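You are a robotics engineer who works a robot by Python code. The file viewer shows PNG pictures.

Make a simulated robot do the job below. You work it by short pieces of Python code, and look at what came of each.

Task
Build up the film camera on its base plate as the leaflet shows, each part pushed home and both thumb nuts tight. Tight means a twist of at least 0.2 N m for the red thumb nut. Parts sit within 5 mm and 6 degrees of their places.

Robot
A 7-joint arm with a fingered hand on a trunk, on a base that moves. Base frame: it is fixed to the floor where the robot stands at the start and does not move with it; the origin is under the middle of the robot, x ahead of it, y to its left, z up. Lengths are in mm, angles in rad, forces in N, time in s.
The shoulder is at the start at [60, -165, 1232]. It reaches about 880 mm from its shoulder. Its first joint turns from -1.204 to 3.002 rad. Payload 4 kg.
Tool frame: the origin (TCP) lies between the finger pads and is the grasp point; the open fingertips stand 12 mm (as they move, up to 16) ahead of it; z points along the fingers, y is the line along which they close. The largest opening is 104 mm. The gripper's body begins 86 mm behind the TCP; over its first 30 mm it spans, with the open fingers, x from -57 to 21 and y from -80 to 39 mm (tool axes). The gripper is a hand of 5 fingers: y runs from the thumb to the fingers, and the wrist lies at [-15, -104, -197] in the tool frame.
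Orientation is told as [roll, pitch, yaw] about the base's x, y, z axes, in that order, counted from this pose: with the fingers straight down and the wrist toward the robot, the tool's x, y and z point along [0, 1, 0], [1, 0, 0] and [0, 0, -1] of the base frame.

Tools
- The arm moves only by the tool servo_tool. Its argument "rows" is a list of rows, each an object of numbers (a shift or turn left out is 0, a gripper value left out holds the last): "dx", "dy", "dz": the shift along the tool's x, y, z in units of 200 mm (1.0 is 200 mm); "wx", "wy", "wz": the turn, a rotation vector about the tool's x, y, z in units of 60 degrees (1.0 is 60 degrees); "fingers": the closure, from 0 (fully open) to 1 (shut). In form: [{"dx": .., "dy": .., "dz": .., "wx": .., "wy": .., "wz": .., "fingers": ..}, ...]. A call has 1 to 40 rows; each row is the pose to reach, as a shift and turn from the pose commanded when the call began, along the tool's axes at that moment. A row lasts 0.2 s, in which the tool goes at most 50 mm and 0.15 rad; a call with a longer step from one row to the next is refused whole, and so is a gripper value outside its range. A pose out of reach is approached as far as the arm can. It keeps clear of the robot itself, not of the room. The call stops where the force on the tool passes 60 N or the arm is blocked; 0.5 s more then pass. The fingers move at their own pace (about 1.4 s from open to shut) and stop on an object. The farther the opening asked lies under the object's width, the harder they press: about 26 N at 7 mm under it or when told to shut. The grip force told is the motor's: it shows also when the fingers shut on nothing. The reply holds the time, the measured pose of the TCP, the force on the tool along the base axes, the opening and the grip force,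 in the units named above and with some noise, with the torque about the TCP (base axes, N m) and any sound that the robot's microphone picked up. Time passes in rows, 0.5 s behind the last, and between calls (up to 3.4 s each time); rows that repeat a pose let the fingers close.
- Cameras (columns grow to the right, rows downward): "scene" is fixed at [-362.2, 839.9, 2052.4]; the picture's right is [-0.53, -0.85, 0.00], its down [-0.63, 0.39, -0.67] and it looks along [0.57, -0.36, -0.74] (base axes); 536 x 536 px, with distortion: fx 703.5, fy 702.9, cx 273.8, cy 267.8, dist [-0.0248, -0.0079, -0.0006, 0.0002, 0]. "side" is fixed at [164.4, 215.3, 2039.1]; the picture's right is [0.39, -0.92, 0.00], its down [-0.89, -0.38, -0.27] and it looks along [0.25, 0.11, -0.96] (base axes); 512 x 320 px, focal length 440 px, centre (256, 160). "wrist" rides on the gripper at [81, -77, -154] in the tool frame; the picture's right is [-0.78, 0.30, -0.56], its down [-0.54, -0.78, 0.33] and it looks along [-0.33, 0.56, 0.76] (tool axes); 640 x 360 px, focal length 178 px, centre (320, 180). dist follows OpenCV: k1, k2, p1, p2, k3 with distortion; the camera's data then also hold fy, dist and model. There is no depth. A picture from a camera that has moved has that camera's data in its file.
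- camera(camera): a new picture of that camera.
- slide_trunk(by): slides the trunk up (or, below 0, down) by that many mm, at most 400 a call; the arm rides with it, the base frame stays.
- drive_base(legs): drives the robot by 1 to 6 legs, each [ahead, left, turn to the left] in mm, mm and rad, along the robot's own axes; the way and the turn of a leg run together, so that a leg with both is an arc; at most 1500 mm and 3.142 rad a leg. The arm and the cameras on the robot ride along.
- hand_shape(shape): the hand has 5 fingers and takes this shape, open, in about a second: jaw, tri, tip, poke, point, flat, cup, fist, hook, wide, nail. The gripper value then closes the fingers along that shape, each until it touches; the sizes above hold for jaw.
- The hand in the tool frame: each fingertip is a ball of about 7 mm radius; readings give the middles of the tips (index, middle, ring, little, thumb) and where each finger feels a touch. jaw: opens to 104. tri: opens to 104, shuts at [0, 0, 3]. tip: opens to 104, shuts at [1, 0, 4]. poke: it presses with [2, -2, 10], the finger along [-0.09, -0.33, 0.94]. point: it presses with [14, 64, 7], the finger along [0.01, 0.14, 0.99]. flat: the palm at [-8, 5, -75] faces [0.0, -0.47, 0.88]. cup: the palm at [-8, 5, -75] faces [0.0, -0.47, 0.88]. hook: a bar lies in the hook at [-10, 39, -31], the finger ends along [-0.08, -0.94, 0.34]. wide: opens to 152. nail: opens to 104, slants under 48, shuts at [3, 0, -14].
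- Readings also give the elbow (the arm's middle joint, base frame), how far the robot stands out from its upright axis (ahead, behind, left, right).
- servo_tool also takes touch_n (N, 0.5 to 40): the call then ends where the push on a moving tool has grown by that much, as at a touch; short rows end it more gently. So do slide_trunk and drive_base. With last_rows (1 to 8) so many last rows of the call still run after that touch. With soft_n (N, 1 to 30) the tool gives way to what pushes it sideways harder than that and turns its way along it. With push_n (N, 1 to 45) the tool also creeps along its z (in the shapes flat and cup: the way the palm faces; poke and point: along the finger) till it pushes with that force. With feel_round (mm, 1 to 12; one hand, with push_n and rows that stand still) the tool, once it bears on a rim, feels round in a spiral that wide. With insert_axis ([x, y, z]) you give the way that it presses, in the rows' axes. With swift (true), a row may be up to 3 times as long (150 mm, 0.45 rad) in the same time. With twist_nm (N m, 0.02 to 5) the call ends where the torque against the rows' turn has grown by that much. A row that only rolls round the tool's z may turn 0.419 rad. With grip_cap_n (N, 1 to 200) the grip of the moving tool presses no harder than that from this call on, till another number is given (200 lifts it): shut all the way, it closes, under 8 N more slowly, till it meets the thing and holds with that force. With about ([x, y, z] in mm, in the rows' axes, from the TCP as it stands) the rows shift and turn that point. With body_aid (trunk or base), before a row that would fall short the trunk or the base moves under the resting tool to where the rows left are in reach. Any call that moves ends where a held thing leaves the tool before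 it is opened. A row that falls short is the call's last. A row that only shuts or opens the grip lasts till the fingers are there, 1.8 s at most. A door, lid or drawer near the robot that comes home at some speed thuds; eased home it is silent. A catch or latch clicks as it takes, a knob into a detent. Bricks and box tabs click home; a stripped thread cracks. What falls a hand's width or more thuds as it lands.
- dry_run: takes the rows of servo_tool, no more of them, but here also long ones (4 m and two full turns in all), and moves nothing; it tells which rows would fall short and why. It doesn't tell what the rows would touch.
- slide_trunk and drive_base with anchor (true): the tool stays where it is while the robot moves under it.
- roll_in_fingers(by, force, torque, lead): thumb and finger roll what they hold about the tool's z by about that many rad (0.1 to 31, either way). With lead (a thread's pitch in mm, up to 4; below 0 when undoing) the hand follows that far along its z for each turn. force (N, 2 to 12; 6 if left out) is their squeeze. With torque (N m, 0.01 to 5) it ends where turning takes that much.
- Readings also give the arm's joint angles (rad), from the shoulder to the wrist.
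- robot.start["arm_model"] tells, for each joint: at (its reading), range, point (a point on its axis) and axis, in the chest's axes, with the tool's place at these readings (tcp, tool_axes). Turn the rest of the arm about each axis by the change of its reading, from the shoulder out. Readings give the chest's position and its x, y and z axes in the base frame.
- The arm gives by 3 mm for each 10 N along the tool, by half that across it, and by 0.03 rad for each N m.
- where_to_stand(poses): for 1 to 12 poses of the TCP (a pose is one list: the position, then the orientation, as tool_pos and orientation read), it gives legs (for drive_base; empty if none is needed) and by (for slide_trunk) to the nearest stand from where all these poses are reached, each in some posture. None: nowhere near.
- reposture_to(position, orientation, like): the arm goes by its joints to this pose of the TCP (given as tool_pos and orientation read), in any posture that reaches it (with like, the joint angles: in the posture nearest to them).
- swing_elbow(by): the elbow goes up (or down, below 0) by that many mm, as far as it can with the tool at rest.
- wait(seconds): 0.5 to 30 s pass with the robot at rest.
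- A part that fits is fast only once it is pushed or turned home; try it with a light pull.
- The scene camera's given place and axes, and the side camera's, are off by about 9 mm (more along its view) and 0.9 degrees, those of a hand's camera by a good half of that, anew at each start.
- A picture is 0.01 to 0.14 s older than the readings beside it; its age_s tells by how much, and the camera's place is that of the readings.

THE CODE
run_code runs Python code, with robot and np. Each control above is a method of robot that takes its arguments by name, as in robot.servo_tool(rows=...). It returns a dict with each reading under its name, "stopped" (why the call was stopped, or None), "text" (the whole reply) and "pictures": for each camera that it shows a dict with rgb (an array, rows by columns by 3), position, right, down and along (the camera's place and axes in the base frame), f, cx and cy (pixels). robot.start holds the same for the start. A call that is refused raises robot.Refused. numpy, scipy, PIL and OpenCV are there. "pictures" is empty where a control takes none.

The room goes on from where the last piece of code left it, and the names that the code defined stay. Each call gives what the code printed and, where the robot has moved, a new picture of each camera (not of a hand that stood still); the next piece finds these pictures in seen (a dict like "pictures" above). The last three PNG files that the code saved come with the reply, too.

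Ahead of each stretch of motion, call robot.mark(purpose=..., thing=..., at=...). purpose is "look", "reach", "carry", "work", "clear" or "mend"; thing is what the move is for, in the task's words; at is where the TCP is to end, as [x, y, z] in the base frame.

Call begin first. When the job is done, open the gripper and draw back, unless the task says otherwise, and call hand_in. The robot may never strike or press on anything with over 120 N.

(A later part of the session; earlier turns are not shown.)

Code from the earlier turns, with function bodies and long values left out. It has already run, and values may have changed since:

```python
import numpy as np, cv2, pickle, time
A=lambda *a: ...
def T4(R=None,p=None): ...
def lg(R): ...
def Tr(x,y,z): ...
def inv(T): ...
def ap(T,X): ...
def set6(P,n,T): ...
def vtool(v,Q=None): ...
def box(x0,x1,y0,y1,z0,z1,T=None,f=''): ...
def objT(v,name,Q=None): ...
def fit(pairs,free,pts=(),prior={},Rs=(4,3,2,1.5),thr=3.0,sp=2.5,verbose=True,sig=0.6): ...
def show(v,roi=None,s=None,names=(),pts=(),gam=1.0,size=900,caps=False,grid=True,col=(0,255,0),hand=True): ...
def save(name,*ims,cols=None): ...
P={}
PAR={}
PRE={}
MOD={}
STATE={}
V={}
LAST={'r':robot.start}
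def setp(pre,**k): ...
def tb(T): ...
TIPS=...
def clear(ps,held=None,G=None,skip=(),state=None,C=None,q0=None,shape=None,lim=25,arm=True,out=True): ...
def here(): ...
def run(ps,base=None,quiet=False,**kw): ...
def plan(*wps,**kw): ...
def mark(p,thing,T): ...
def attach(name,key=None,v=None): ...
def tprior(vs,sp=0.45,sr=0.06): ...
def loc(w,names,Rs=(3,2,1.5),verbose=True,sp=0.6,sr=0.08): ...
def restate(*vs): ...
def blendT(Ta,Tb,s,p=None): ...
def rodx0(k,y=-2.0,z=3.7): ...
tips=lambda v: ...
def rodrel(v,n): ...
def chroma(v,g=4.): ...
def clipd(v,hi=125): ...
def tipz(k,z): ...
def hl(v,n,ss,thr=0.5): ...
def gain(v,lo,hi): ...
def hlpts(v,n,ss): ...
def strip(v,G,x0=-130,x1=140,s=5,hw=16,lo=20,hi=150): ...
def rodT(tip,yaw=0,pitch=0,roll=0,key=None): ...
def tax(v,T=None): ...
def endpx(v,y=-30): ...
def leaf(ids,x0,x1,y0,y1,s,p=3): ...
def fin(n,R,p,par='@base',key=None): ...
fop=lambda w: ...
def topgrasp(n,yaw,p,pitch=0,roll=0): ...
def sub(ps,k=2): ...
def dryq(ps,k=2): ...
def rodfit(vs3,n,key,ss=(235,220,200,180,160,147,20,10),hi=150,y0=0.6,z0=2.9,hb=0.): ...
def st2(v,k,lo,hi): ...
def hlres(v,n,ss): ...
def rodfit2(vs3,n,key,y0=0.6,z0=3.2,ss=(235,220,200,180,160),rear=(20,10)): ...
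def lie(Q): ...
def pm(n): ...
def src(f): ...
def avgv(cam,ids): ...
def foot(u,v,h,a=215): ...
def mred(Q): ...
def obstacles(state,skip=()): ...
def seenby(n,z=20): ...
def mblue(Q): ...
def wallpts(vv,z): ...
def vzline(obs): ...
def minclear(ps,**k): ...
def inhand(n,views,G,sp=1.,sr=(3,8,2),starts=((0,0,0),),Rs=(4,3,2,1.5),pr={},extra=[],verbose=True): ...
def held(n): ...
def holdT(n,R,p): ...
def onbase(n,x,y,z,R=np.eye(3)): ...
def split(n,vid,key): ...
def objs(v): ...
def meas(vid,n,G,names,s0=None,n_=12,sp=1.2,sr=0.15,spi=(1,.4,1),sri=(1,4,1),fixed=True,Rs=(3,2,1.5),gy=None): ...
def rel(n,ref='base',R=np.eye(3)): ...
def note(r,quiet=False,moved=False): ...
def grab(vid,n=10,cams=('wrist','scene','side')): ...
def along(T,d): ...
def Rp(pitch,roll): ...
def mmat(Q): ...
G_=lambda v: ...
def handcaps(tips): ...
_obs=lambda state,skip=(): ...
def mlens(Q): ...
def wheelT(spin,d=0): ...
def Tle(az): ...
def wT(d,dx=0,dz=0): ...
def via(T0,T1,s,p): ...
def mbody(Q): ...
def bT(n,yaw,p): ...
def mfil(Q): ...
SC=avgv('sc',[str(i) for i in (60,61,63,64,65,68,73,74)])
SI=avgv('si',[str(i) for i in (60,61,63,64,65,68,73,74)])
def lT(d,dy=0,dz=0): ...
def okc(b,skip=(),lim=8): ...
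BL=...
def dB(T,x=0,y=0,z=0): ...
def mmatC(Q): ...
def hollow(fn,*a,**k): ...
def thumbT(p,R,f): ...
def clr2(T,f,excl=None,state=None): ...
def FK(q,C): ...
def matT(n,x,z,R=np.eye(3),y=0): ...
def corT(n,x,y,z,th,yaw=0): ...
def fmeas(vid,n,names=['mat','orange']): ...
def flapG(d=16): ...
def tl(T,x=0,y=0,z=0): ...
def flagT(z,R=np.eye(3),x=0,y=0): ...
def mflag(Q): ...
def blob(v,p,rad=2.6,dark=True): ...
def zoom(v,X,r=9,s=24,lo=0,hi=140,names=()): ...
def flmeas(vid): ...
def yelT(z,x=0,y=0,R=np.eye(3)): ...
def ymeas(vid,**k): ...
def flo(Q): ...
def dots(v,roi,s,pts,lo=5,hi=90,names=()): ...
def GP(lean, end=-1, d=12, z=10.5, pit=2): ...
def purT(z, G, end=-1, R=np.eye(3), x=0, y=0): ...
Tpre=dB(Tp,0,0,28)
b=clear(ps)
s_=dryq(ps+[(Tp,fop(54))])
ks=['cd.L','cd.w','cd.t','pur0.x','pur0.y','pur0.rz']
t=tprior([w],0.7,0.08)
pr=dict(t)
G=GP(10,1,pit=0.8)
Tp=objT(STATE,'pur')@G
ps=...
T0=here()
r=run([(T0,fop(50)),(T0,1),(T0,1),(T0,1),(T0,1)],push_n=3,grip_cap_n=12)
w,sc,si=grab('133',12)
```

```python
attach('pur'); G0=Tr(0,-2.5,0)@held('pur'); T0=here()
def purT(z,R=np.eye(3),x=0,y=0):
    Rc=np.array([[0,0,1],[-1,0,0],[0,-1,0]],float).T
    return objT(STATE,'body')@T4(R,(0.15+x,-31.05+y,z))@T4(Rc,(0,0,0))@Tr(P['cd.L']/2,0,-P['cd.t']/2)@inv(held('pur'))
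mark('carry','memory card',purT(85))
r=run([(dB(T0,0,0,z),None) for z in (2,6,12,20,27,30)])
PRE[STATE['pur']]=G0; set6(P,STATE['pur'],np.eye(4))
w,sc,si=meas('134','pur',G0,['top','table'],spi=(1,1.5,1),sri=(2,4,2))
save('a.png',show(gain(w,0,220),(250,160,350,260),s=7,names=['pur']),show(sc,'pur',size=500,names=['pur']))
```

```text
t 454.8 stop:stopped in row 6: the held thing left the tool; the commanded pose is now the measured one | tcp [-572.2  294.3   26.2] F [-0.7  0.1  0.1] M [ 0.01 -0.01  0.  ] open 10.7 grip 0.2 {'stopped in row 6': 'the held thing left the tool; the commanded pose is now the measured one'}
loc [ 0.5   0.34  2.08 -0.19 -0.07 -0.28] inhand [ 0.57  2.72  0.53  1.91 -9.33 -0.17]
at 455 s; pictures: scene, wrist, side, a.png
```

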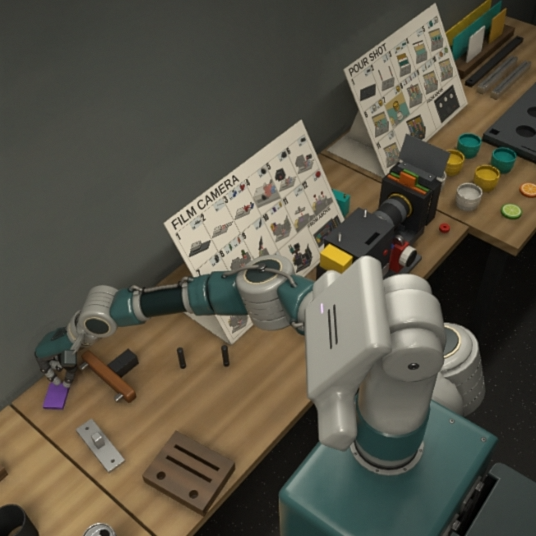

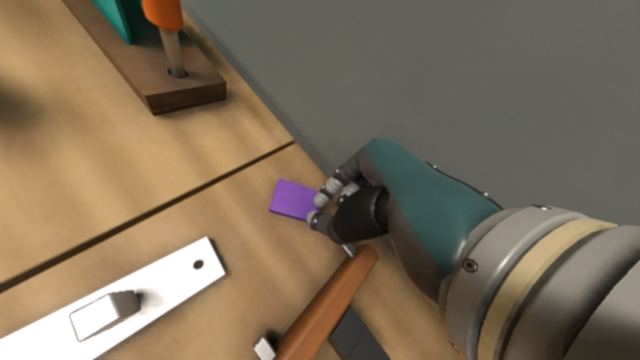

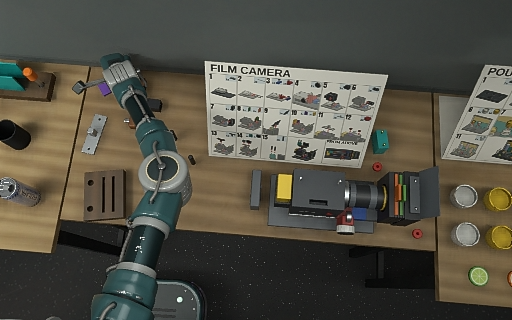

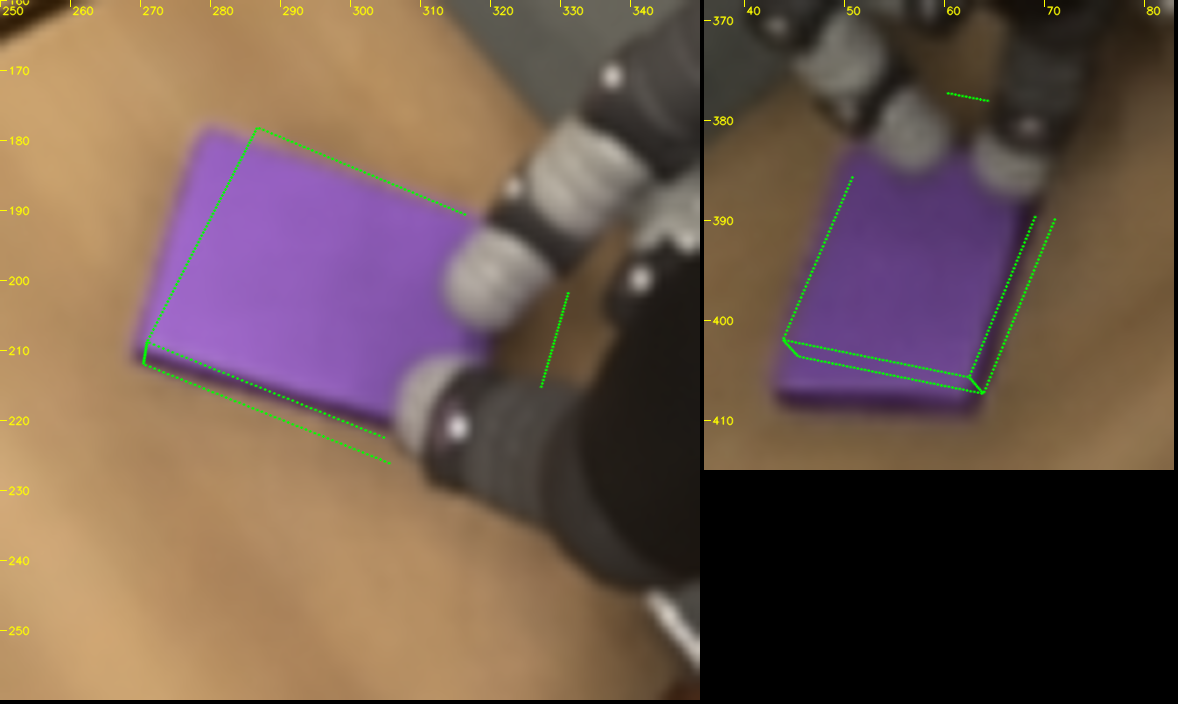

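```python
STATE['pur']='pur1'; PAR['pur1']=PAR.get('pur0'); 
if PAR['pur1'] is None: PAR.pop('pur1')
setp('pur1',x=-594,y=283,rz=33,z=0); restate(w,sc,si)
ks=['pur1.x','pur1.y','pur1.rz']
fit([(w,['pur']),(sc,['pur']),(si,['pur'])],ks,Rs=(6,4,3,2,1.5),sp=1.5,verbose=False); print([round(P[k],1) for k in ks])
save('a.png',show(gain(w,0,220),(250,160,350,260),s=7,names=['pur']),show(sc,'pur',size=500,names=['pur']))
clear([(here(),0.0)],skip=('pur',),arm=False)
```

```text
[-594.4, 292.2, 36.3]
clear(1): wall 7(idx@0), table 16(idx@0)
at 455 s; pictures: a.png
```

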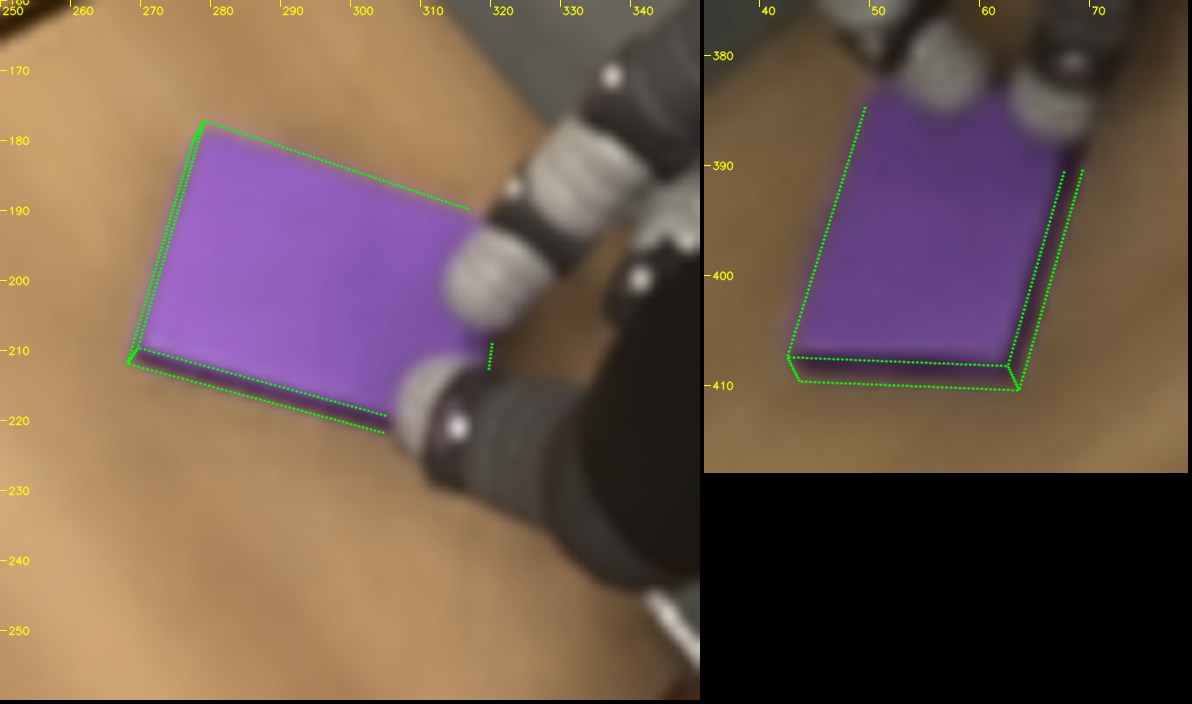

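```python
G=GP(0,1,d=14,z=26,pit=0); Tp=objT(STATE,'pur')@G
mark('mend','memory card',Tp)
r=note(robot.hand_shape(shape='nail')); LAST['f']=0; print(r['fingertips'])
TIPS['nail']=TIPS['tip']
T0=here()
r=run([(blendT(T0,Tp,s),fop(o)) for s,o in ((0.1,85),(0.35,68),(0.65,54),(0.9,48),(1,48))]); print(r['fingertips'])
w,sc,si=grab('135',12); loc(w,['top','table','pur'],sp=1.5,sr=.15)
print(np.round(ap(inv(objT(STATE,'pur'))@here(),np.array(r['fingertips'])),1))
save('a.png',show(gain(w,0,220),(250,140,390,270),s=6,names=['pur']),show(sc,(30,345,90,415),s=10,names=['pur']))
```

```text
t 455.9 stop:None | tcp [-572.8  294.8   25.8] F [-0.9  0.4 -0.1] M [-0.04  0.01  0.  ] open 94.0 grip 0.1 
[[0.1, 51.6, 5.3], [-9.3, -4.6, -47.1], [-25.2, -6.1, -54.8], [-36.0, -7.8, -62.7], [-0.5, -56.9, 2.1]]
t 457.6 stop:None | tcp [-582.8  300.9   25.3] F [-0.5  0.2  0.4] M [ 0.    0.   -0.04] open 52.6 grip 7.3 
[[0.1, 29.6, -9.0], [-9.7, -3.7, -49.1], [-25.1, -7.0, -57.5], [-35.4, -8.7, -63.0], [-0.4, -29.6, -13.0]]
loc [ 0.18  0.54  0.93 -0.22 -0.11 -0.16]
[[ 14.7  30.   35.2]
 [ 24.5  -3.3  75.3]
 [ 39.9  -6.6  83.7]
 [ 50.2  -8.3  89.2]
 [ 15.1 -29.2  39.3]]
at 458 s; pictures: scene, wrist, side, a.png
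```

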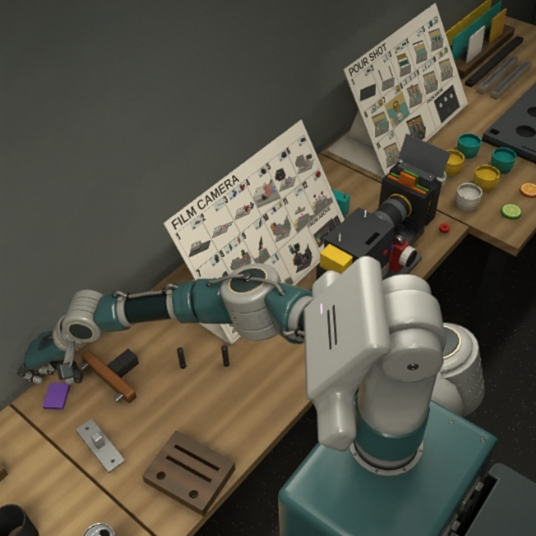

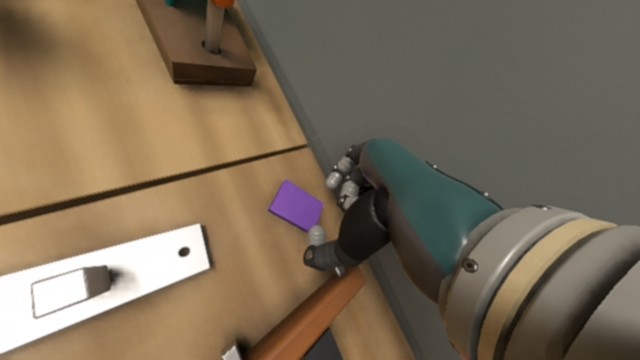

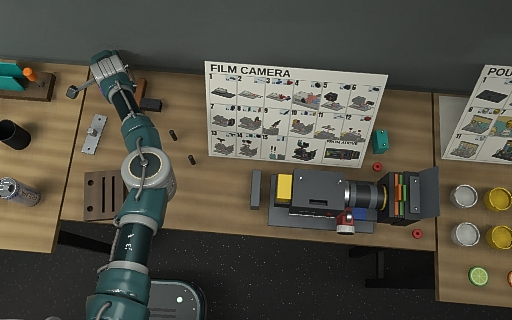

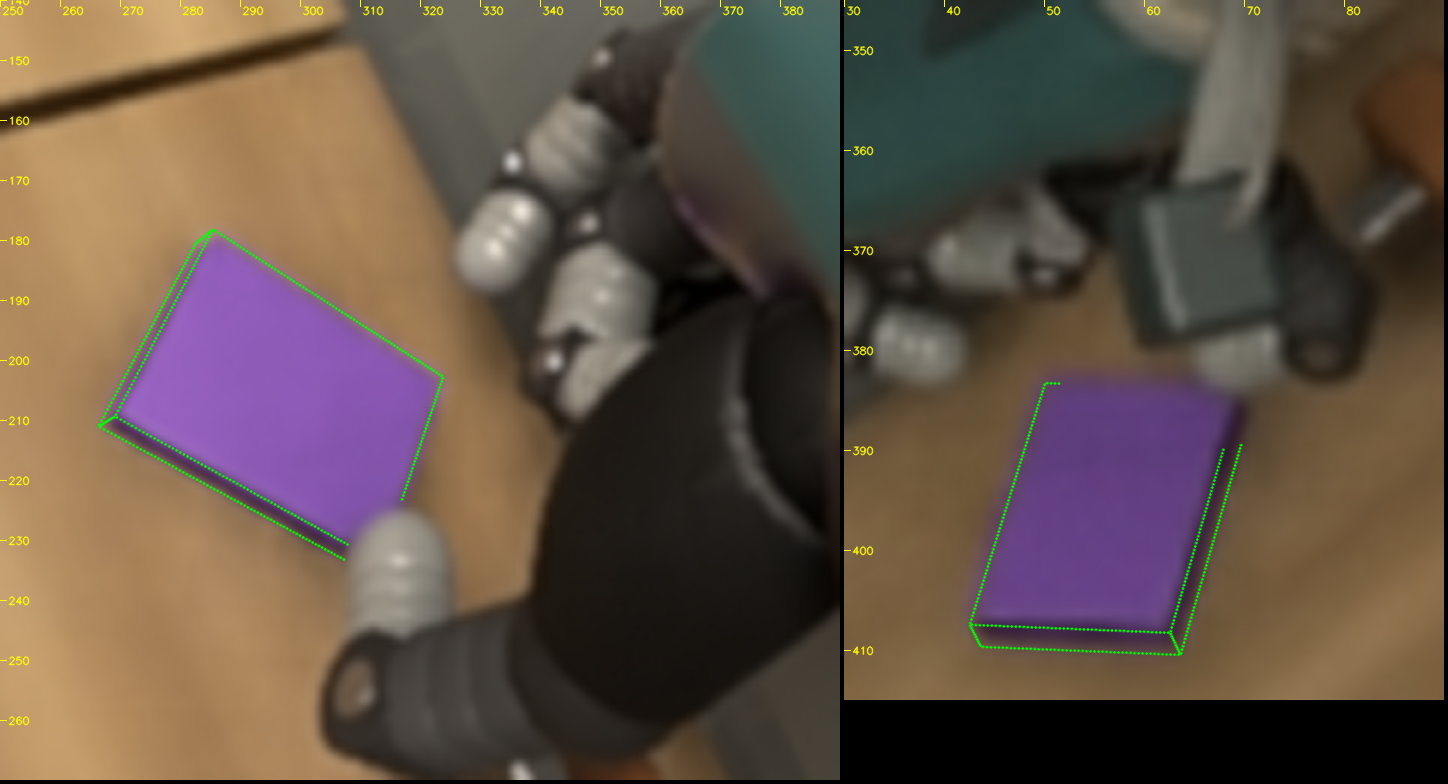

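```python
pm('handle'); print(np.round(PRE.get('handle0',np.eye(4)),2))
sb=seenby('handle'); best=[k for k,n in sorted(sb,key=lambda a:-a[1])[:10]]; print(best)
use=['wr50','wr51','wr69','wr72','wr114','wr116','wr131','wr135']
save('a.png',*[show(gain(V[k],0,190),'handle',size=470,names=['handle']) for k in use],cols=4)
```

```text
handle handle0 [-437.  246.   13.] [ 90.    0.  -91.5]
   box [-73.5  73.5 -13.   13.   53.   73. ] 
   box [-19.5  11.5 -13.   13.    0.   53. ] 
   cyl [-56.   0.  82.] z [0. 0. 1.] [4. 4. 9.] s
   cyl [53.  0. 82.] z [0. 0. 1.] [4. 4. 9.] s
[[ 1.  0.  0.  0.]
 [ 0.  0. -1.  0.]
 [ 0.  1.  0.  0.]
 [ 0.  0.  0.  1.]]
['wr134', 'wr133', 'wr132', 'wr50', 'wr135', 'wr72', 'wr131', 'wr71', 'wr98', 'wr97']
at 458 s; pictures: a.png
```

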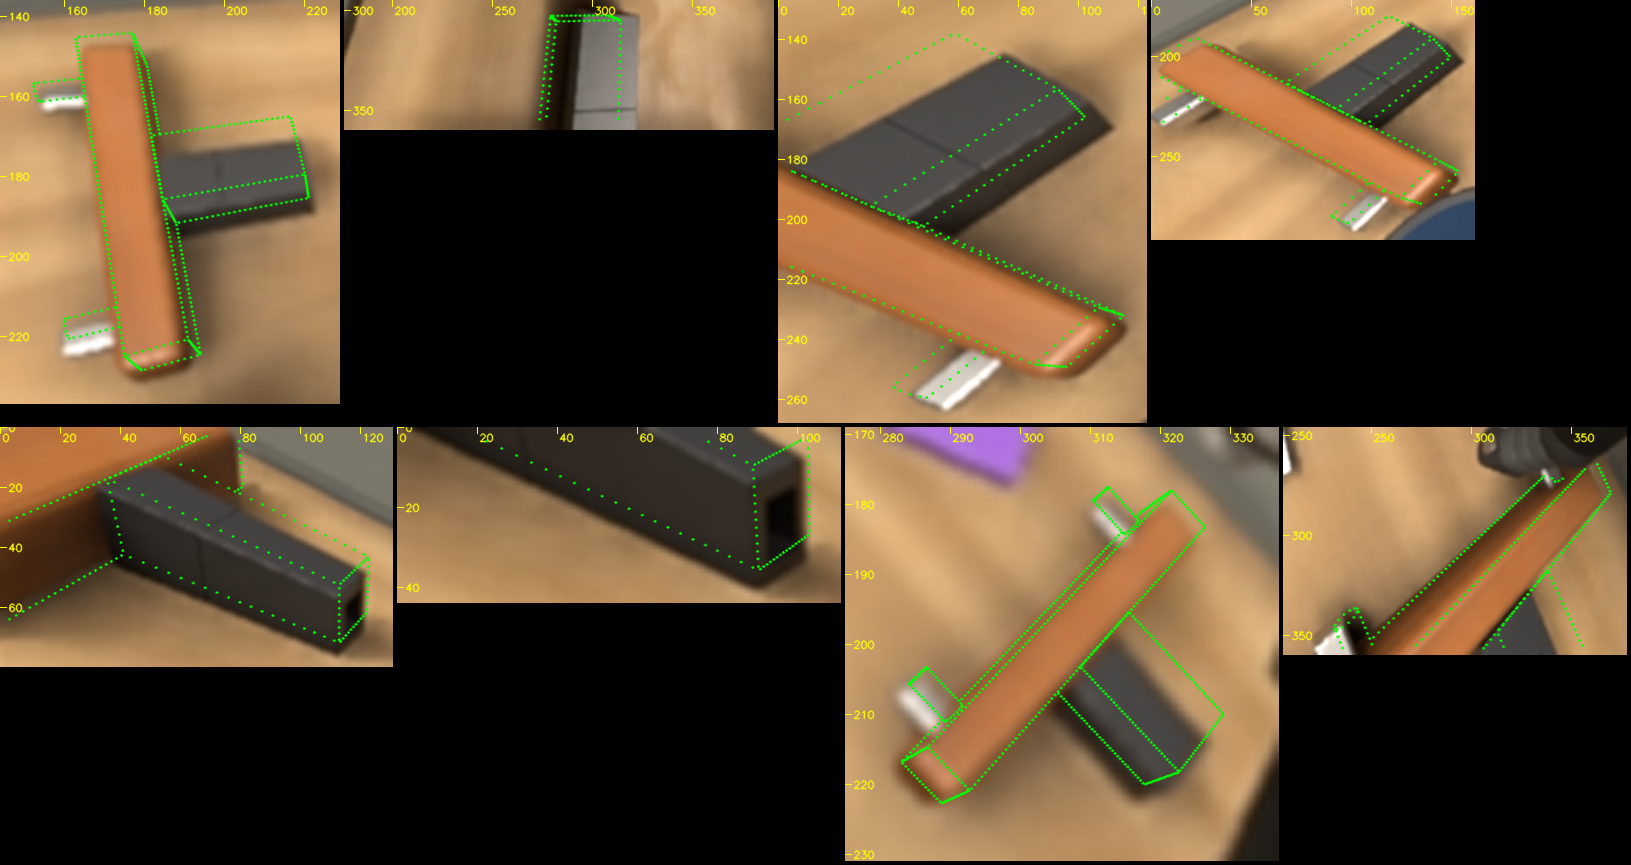

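```python
setp('hd',a=26,b=26,hp=53,x0=-73,x1=73,w=26,hb=20,p0=-56,p1=56,ps=8,ph=17,hs=16)
def mhandle(Q):
    g=lambda k:Q['hd.'+k]; z1=g('hp')+g('hb'); s=g('ps')/2
    return [box(g('x0'),g('x1'),-g('w')/2,g('w')/2,g('hp'),z1),box(-g('a')/2,g('a')/2,-g('b')/2,g('b')/2,0,g('hp')),
            box(g('p0')-s,g('p0')+s,-s,s,z1,z1+g('ph')),box(g('p1')-s,g('p1')+s,-s,s,z1,z1+g('ph')),box(-g('hs')/2,g('hs')/2,-g('hs')/2,g('hs')/2,-.01,-.01)]
MOD['handle']=mhandle
setp('handle0',x=-437,y=243,z=13,rz=-91.5)
hv=[V[k] for k in ['wr50','wr51','wr69','wr70','wr71','wr72','wr114','wr115','wr116','wr131','wr132','wr133','wr135','wr97']]
free=['handle0.x','handle0.y','handle0.rz']
fit([(v,['handle']) for v in hv]+[(SC,['handle']),(SI,['handle'])],free,Rs=(6,4,3),sp=2,verbose=False); print([round(P[k],1) for k in free])
sh_=['hd.'+k for k in 'a b hp x0 x1 w hb p0 p1 ps ph hs'.split()]+['handle0.z']
pr={k:(P[k],2.5) for k in sh_}; tp=tprior(hv,0.7,0.08); pr.update(tp)
fit([(v,['handle','top','pur','ant1','ant2','leaf','rack']) for v in hv]+[(SC,['handle']),(SI,['handle'])],free+list(pr),prior=pr,Rs=(3,2,1.5),sp=2.2,verbose=False); print({k:(round(P[k],1),round(float(fit.sd[k]),2)) for k in free+sh_})
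save('a.png',*[show(gain(V[k],0,190),'handle',size=470,names=['handle']) for k in use],cols=4)
```

```text
[-438.3, 239.4, -92.9]
{'handle0.x': (-435.0, 0.06), 'handle0.y': (239.5, 0.08), 'handle0.rz': (-92.9, 0.04), 'hd.a': (27.9, 0.09), 'hd.b': (25.9, 0.15), 'hd.hp': (56.3, 0.06), 'hd.x0': (-74.1, 0.33), 'hd.x1': (73.3, 0.12), 'hd.w': (24.5, 0.16), 'hd.hb': (19.7, 0.06), 'hd.p0': (-57.2, 0.3), 'hd.p1': (55.2, 0.1), 'hd.ps': (8.6, 0.12), 'hd.ph': (16.7, 0.11), 'hd.hs': (26.3, 0.31), 'handle0.z': (12.6, 0.11)}
at 458 s; pictures: a.png
```

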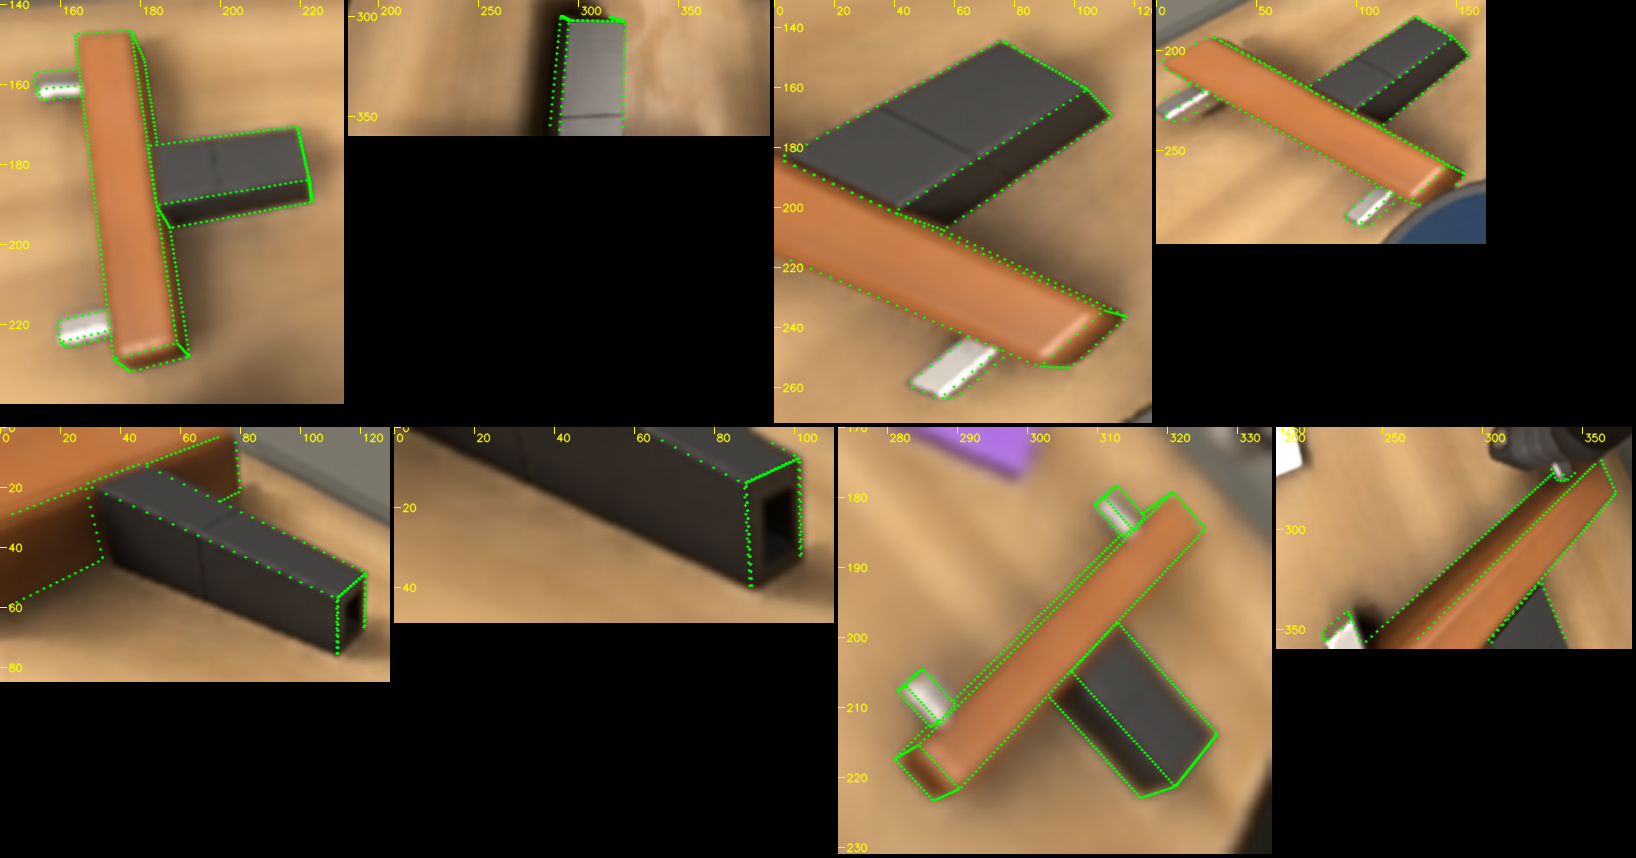

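```python
P['hd.hs']=16; LAST['T']=vtool(w)
def cardG(z,d=14,pit=0): return objT(STATE,'pur')@GP(0,1,d=d,z=z,pit=pit)
ps=[(cardG(z,15),fop(48)) for z in (22,17,12,8)]
r=run(ps,touch_n=3); print(r['fingertips']); print(np.round(ap(inv(objT(STATE,'pur'))@here(),np.array(r['fingertips'])),1))
w,sc,si=grab('136',12); loc(w,['top','table','pur','handle'],sp=1.5,sr=.15)
print(np.round(ap(inv(objT(STATE,'pur'))@here(),np.array(r['fingertips'])),1))
save('a.png',show(gain(w,0,220),(250,140,390,270),s=6,names=['pur']),show(sc,(30,345,90,415),s=10,names=['pur']))
```

```text
t 458.7 stop:None | tcp [-583.4  300.     7.2] F [-0.5 -0.5  0.3] M [0.02 0.05 0.01] open 47.4 grip 0.1 
[[0.8, 31.3, -13.7], [-8.1, -4.2, -46.6], [-24.6, -6.9, -54.9], [-36.6, -7.1, -61.8], [1.2, -30.9, -14.3]]
[[ 12.8  31.1  20.8]
 [ 21.6  -4.3  53.8]
 [ 38.1  -7.   62.1]
 [ 50.1  -7.2  68.9]
 [ 12.1 -31.1  21.6]]
loc [ 1.02  0.81  0.72 -0.18 -0.26 -0.29]
[[ 11.7  31.4  21. ]
 [ 20.5  -4.1  53.9]
 [ 37.   -6.8  62.3]
 [ 49.   -7.   69.2]
 [ 11.2 -30.8  21.7]]
at 459 s; pictures: scene, wrist, side, a.png
```

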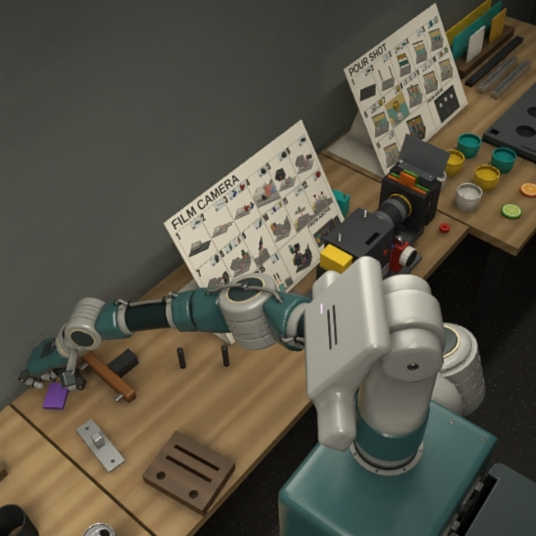

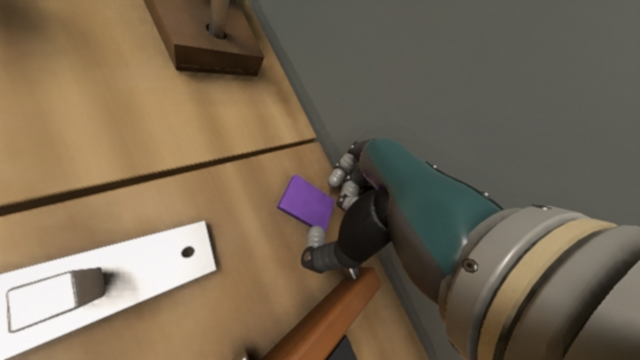

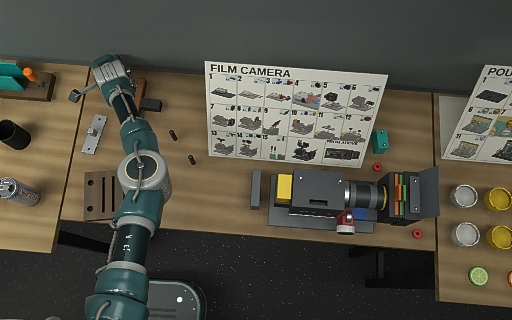

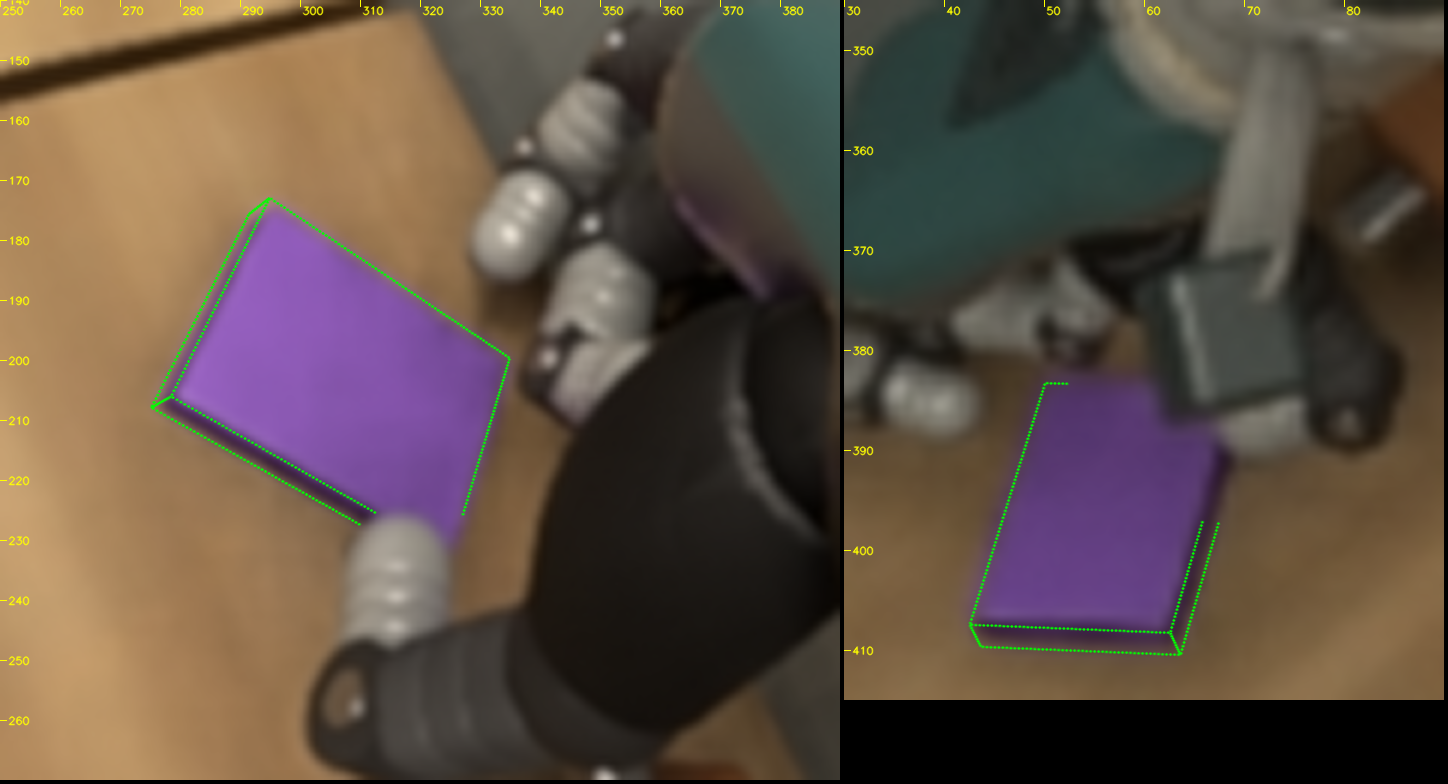

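```python
ps=[(cardG(z,14.3),fop(48)) for z in (4,0,-3,-5,-7,-9,-11)]
r=run(ps,touch_n=3); print(np.round(ap(inv(objT(STATE,'pur'))@here(),np.array(r['fingertips'])),1))
tch=r.get('touch')
ok=r['stopped'] is not None and tb(here())[2,3]<-3.5
if ok:
    T0=here()
    r=run([(T0,fop(48)),(T0,fop(48)),(T0,1),(T0,1),(T0,1),(T0,1),(T0,1),(T0,1)],push_n=3,grip_cap_n=5); print(r['fingertips'])
w,sc,si=grab('137',12); loc(w,['top','table','handle'],sp=1.0,sr=.1)
print(np.round(ap(inv(objT(STATE,'pur'))@here(),np.array(r['fingertips'])),1))
save('a.png',show(gain(w,0,220),(250,140,390,270),s=6,names=['pur']),show(sc,(30,345,90,415),s=10,names=['pur']))
```

```text
t 460.9 stop:stopped in row 7: the force on the tool changed by as much as was asked; the commanded pose now lies on the row's line, as far along as the tool got | tcp [-586.1  299.8   -8.6] F [-0.9  0.1  1.2] M [-0.02 -0.03 -0.01] open 48.0 grip 0.0 {'touch': [None, None, None, None, [-3.5, -27.2, -5.7]], 'stopped in row 7': "the force on the tool changed by as much as was asked; the commanded pose now lies on the row's line, as far along as the tool got"}
[[ 10.3  32.4   5.2]
 [ 19.4  -3.2  37.9]
 [ 35.9  -5.9  46.2]
 [ 47.9  -6.2  53. ]
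 [ 11.6 -30.5   5.6]]
t 463.2 stop:None | tcp [-584.7  300.5   -9.6] F [1.  1.1 1.8] M [ 0.03  0.04 -0.01] open 35.9 grip 5.3 {'mean force': [0.56, 0.06, 2.31], 'touch': [[4.1, 20.2, -11.3], None, None, None, [2.0, -20.4, -14.7]]}
[[2.1, 25.2, -14.1], [-7.7, -3.4, -56.8], [-24.7, -5.7, -63.1], [-35.5, -6.7, -68.3], [2.2, -25.9, -14.7]]
loc [ 0.11  0.48  0.65 -0.17 -0.13 -0.25]
[[ 11.6  25.7   4.8]
 [ 21.6  -3.2  47.2]
 [ 38.6  -5.6  53.4]
 [ 49.4  -6.6  58.6]
 [ 11.5 -25.4   5. ]]
at 463 s; pictures: scene, wrist, side, a.png
```

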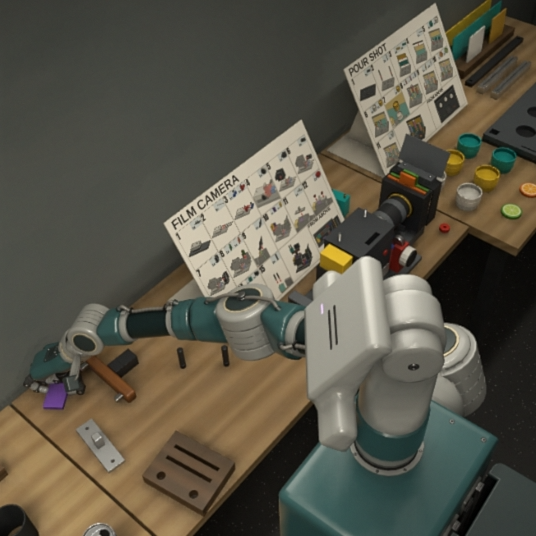

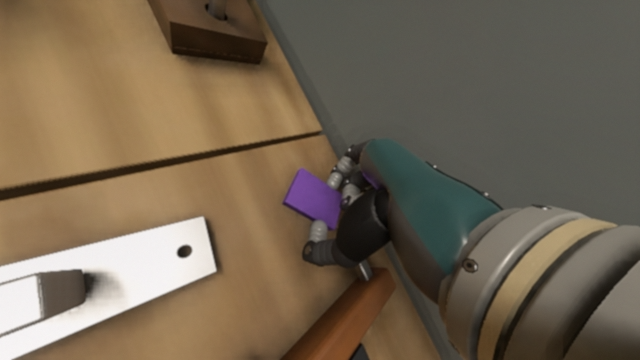

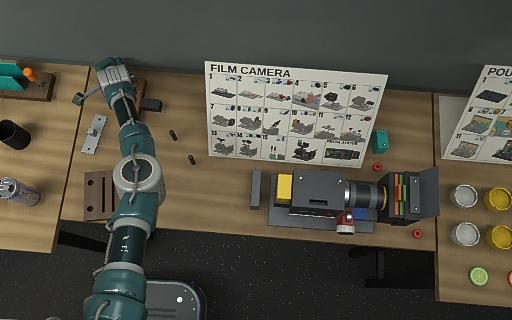

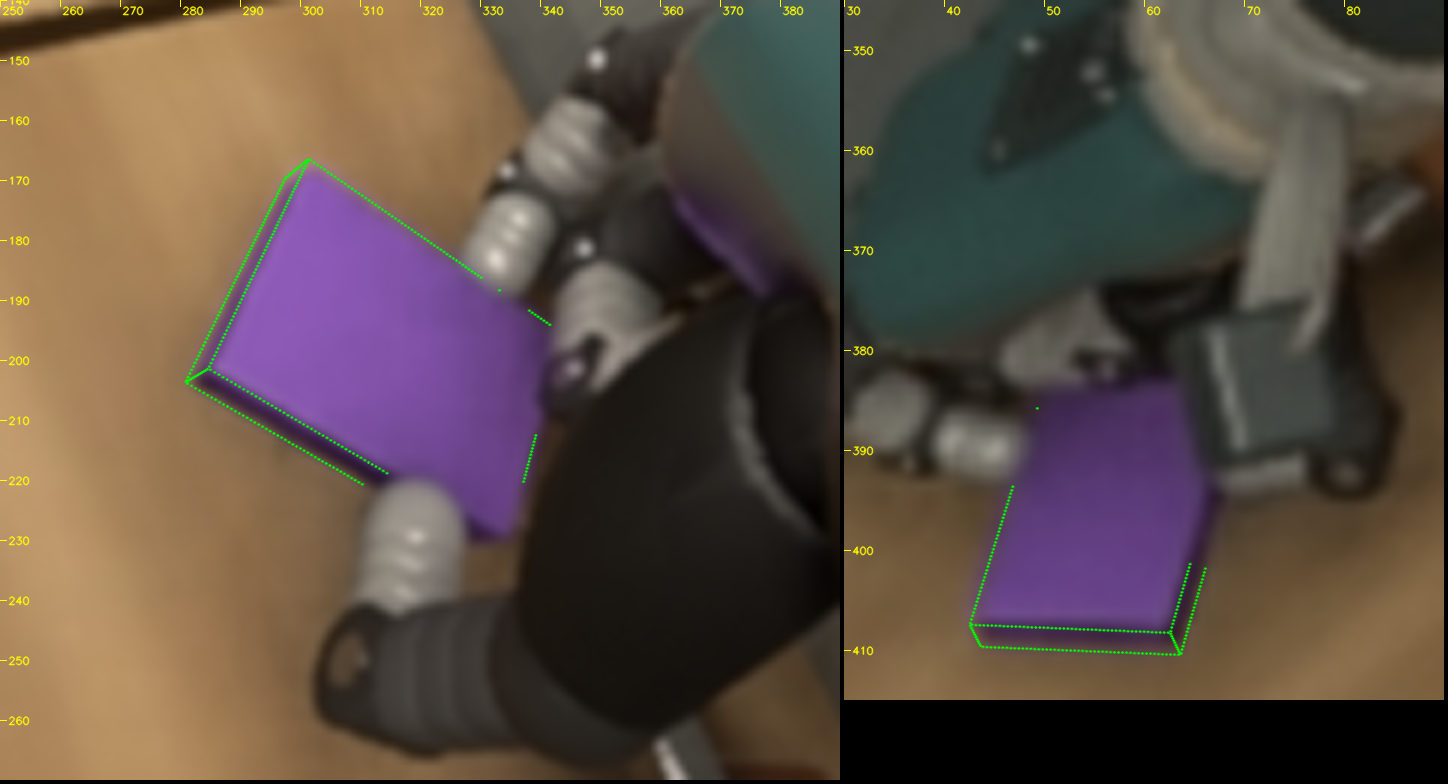

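```python
attach('pur'); G0=held('pur').copy(); T0=here()
r=run([(dB(T0,0,0,z),None) for z in (3,9,17,25,33,38)]); print(r['fingertips'])
w,sc,si=meas('138','pur',G0,['top','table','handle'],spi=(1,1,1.5),sri=(2,6,2))
save('a.png',show(gain(w,0,220),(250,140,390,270),s=6,names=['pur']),show(sc,'pur',size=600,names=['pur']))
```

```text
t 464.7 stop:None | tcp [-584.1  299.8   26.8] F [ 0.1  1.2 -0.3] M [-0.   -0.01  0.  ] open 35.7 grip 4.7 {'touch': [[1.9, 20.2, -14.1], None, None, None, [2.6, -20.4, -15.3]]}
[[2.1, 25.2, -14.1], [-7.7, -3.4, -56.8], [-25.1, -4.8, -63.8], [-36.8, -6.0, -70.1], [2.2, -25.9, -14.7]]
loc [ 0.26  0.71  0.8  -0.28 -0.25 -0.29] inhand [-1.37  0.27  1.24  1.36 -2.72 -0.32]
at 465 s; pictures: scene, wrist, side, a.png
```

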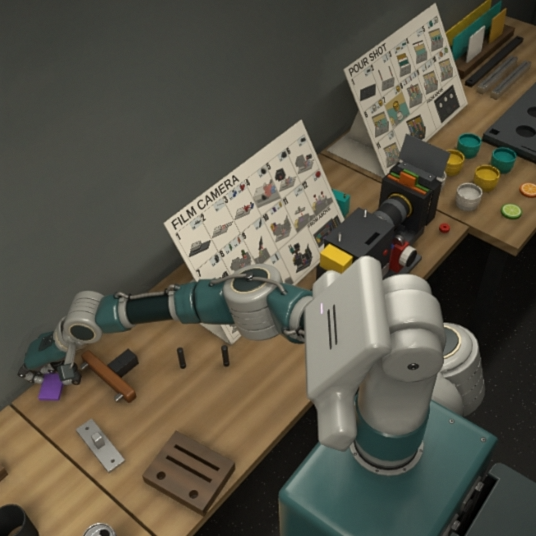

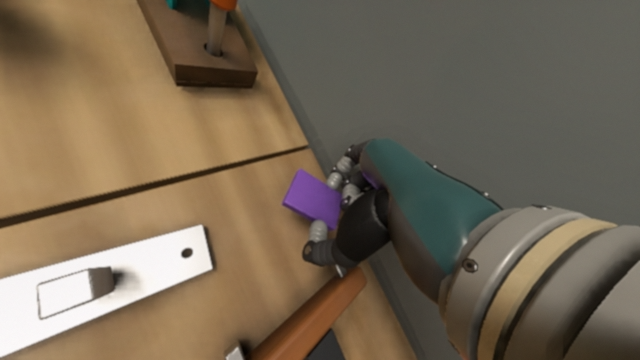

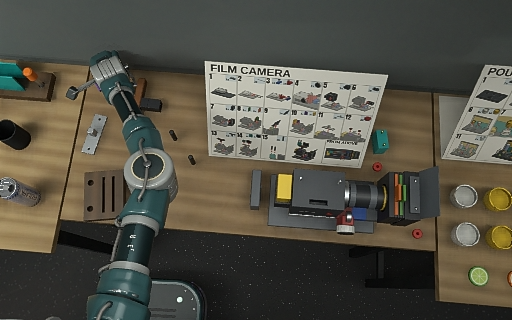

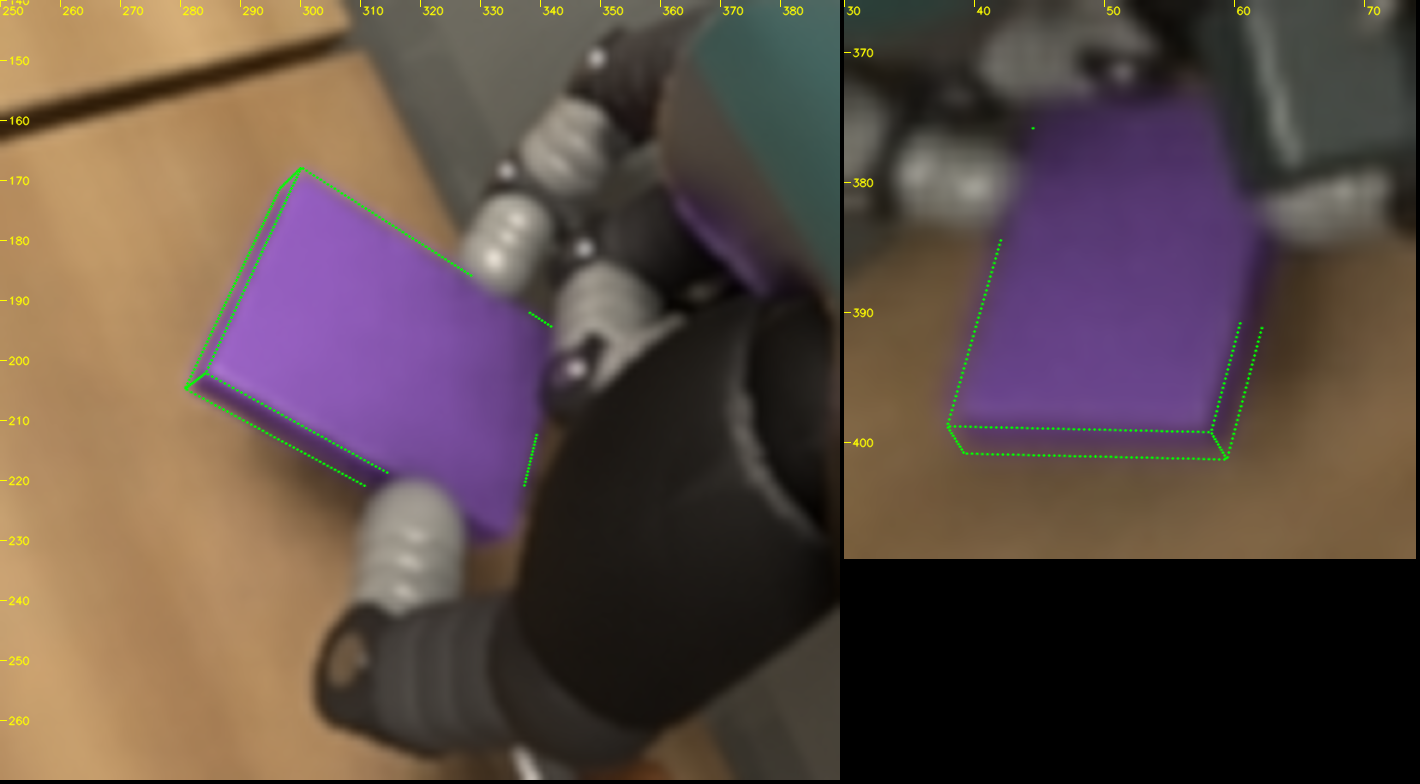

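```python
a=np.array(TIPS['tip'],float).copy(); a[0,0]=(1,59,-14); a[0,4]=(1,-59,-14); a[1,0]=(2,7,-14); a[1,4]=(2,-7,-14); TIPS['nail']=a if isinstance(TIPS['tip'],np.ndarray) else (a[0],a[1])
T0=here(); Ta=purT(108.8+12); print(np.round(tb(Ta),2))
for mid in ((-270,95,275),(-250,120,290)):
    ps=plan((dB(T0,3,-12,35),None,20),(via(T0,Ta,0.08,(-500,200,175)),None),(via(T0,Ta,0.4,mid),None),(via(T0,Ta,0.85,(-70,0,290)),None),(dB(Ta,-5,0,30),None),(Ta,None,15),vmax=38)
    b=clear(ps,held='pur'); s_=dryq(ps); print(s_)
    if s_=='OK' and okc(b,lim=5): break
def pmeas(vid,**k):
    w,sc,si=meas(vid,'pur',held('pur').copy(),BL+['mat','yel','orange','flag'],spi=(.7,.7,.7),sri=(2,3,2),n_=12,**k)
    D=inv(objT(STATE,'body'))@here()@held('pur'); Rc=np.array([[0,0,1],[-1,0,0],[0,-1,0]],float).T
    print('lower end',ap(D,A(-P['cd.L']/2,0,P['cd.t']/2))-A(0.15,-31.05,108.8),'rot',np.degrees(lg(D[:3,:3]@Rc.T)))
    save('a.png',show(gain(w,0,170),(230,130,370,260),s=5,names=['pur','body']))
    save('b.png',show(gain(sc,0,200),'pur',size=600,names=['pur','body']),show(gain(si,0,200),'pur',size=600,names=['pur','body']))
    return w,sc,si
if s_=='OK' and okc(b,lim=5):
    mark('carry','memory card',purT(85)); r=run(ps+[ps[-1]])
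    w,sc,si=pmeas('139',sp=2.5,sr=.25)
```

```text
[[ -0.01  -1.    -0.03   0.53]
 [ -0.05  -0.03   1.   -22.17]
 [ -1.     0.01  -0.05 229.91]
 [  0.     0.     0.     1.  ]]
clear(25): wall 7(lit@0), body* 12(HELD@24) | ik err 0.002, margins [0.27 0.2  0.38 0.31 0.39 0.61 0.09], qend [ 2.7   2.37 -2.18  1.44  2.32 -1.4  -2.91]
OK
t 470.8 stop:None | tcp [ -1.  -21.8 232.8] F [-0.6  0.5 -0.4] M [-0.04 -0.01  0.01] open 35.0 grip 4.9 {'touch': [[1.8, 19.9, -14.1], None, None, None, [2.3, -21.8, -15.1]]}
loc [-0.43 -0.57  0.11  0.16 -0.    0.04] inhand [ 0.29 -0.25  0.85  0.27 -1.03  2.45]
lower end [-2.41  1.74 14.93] rot [ 0.5   2.22 -0.75]
at 471 s; pictures: scene, wrist, side, a.png, b.png
```

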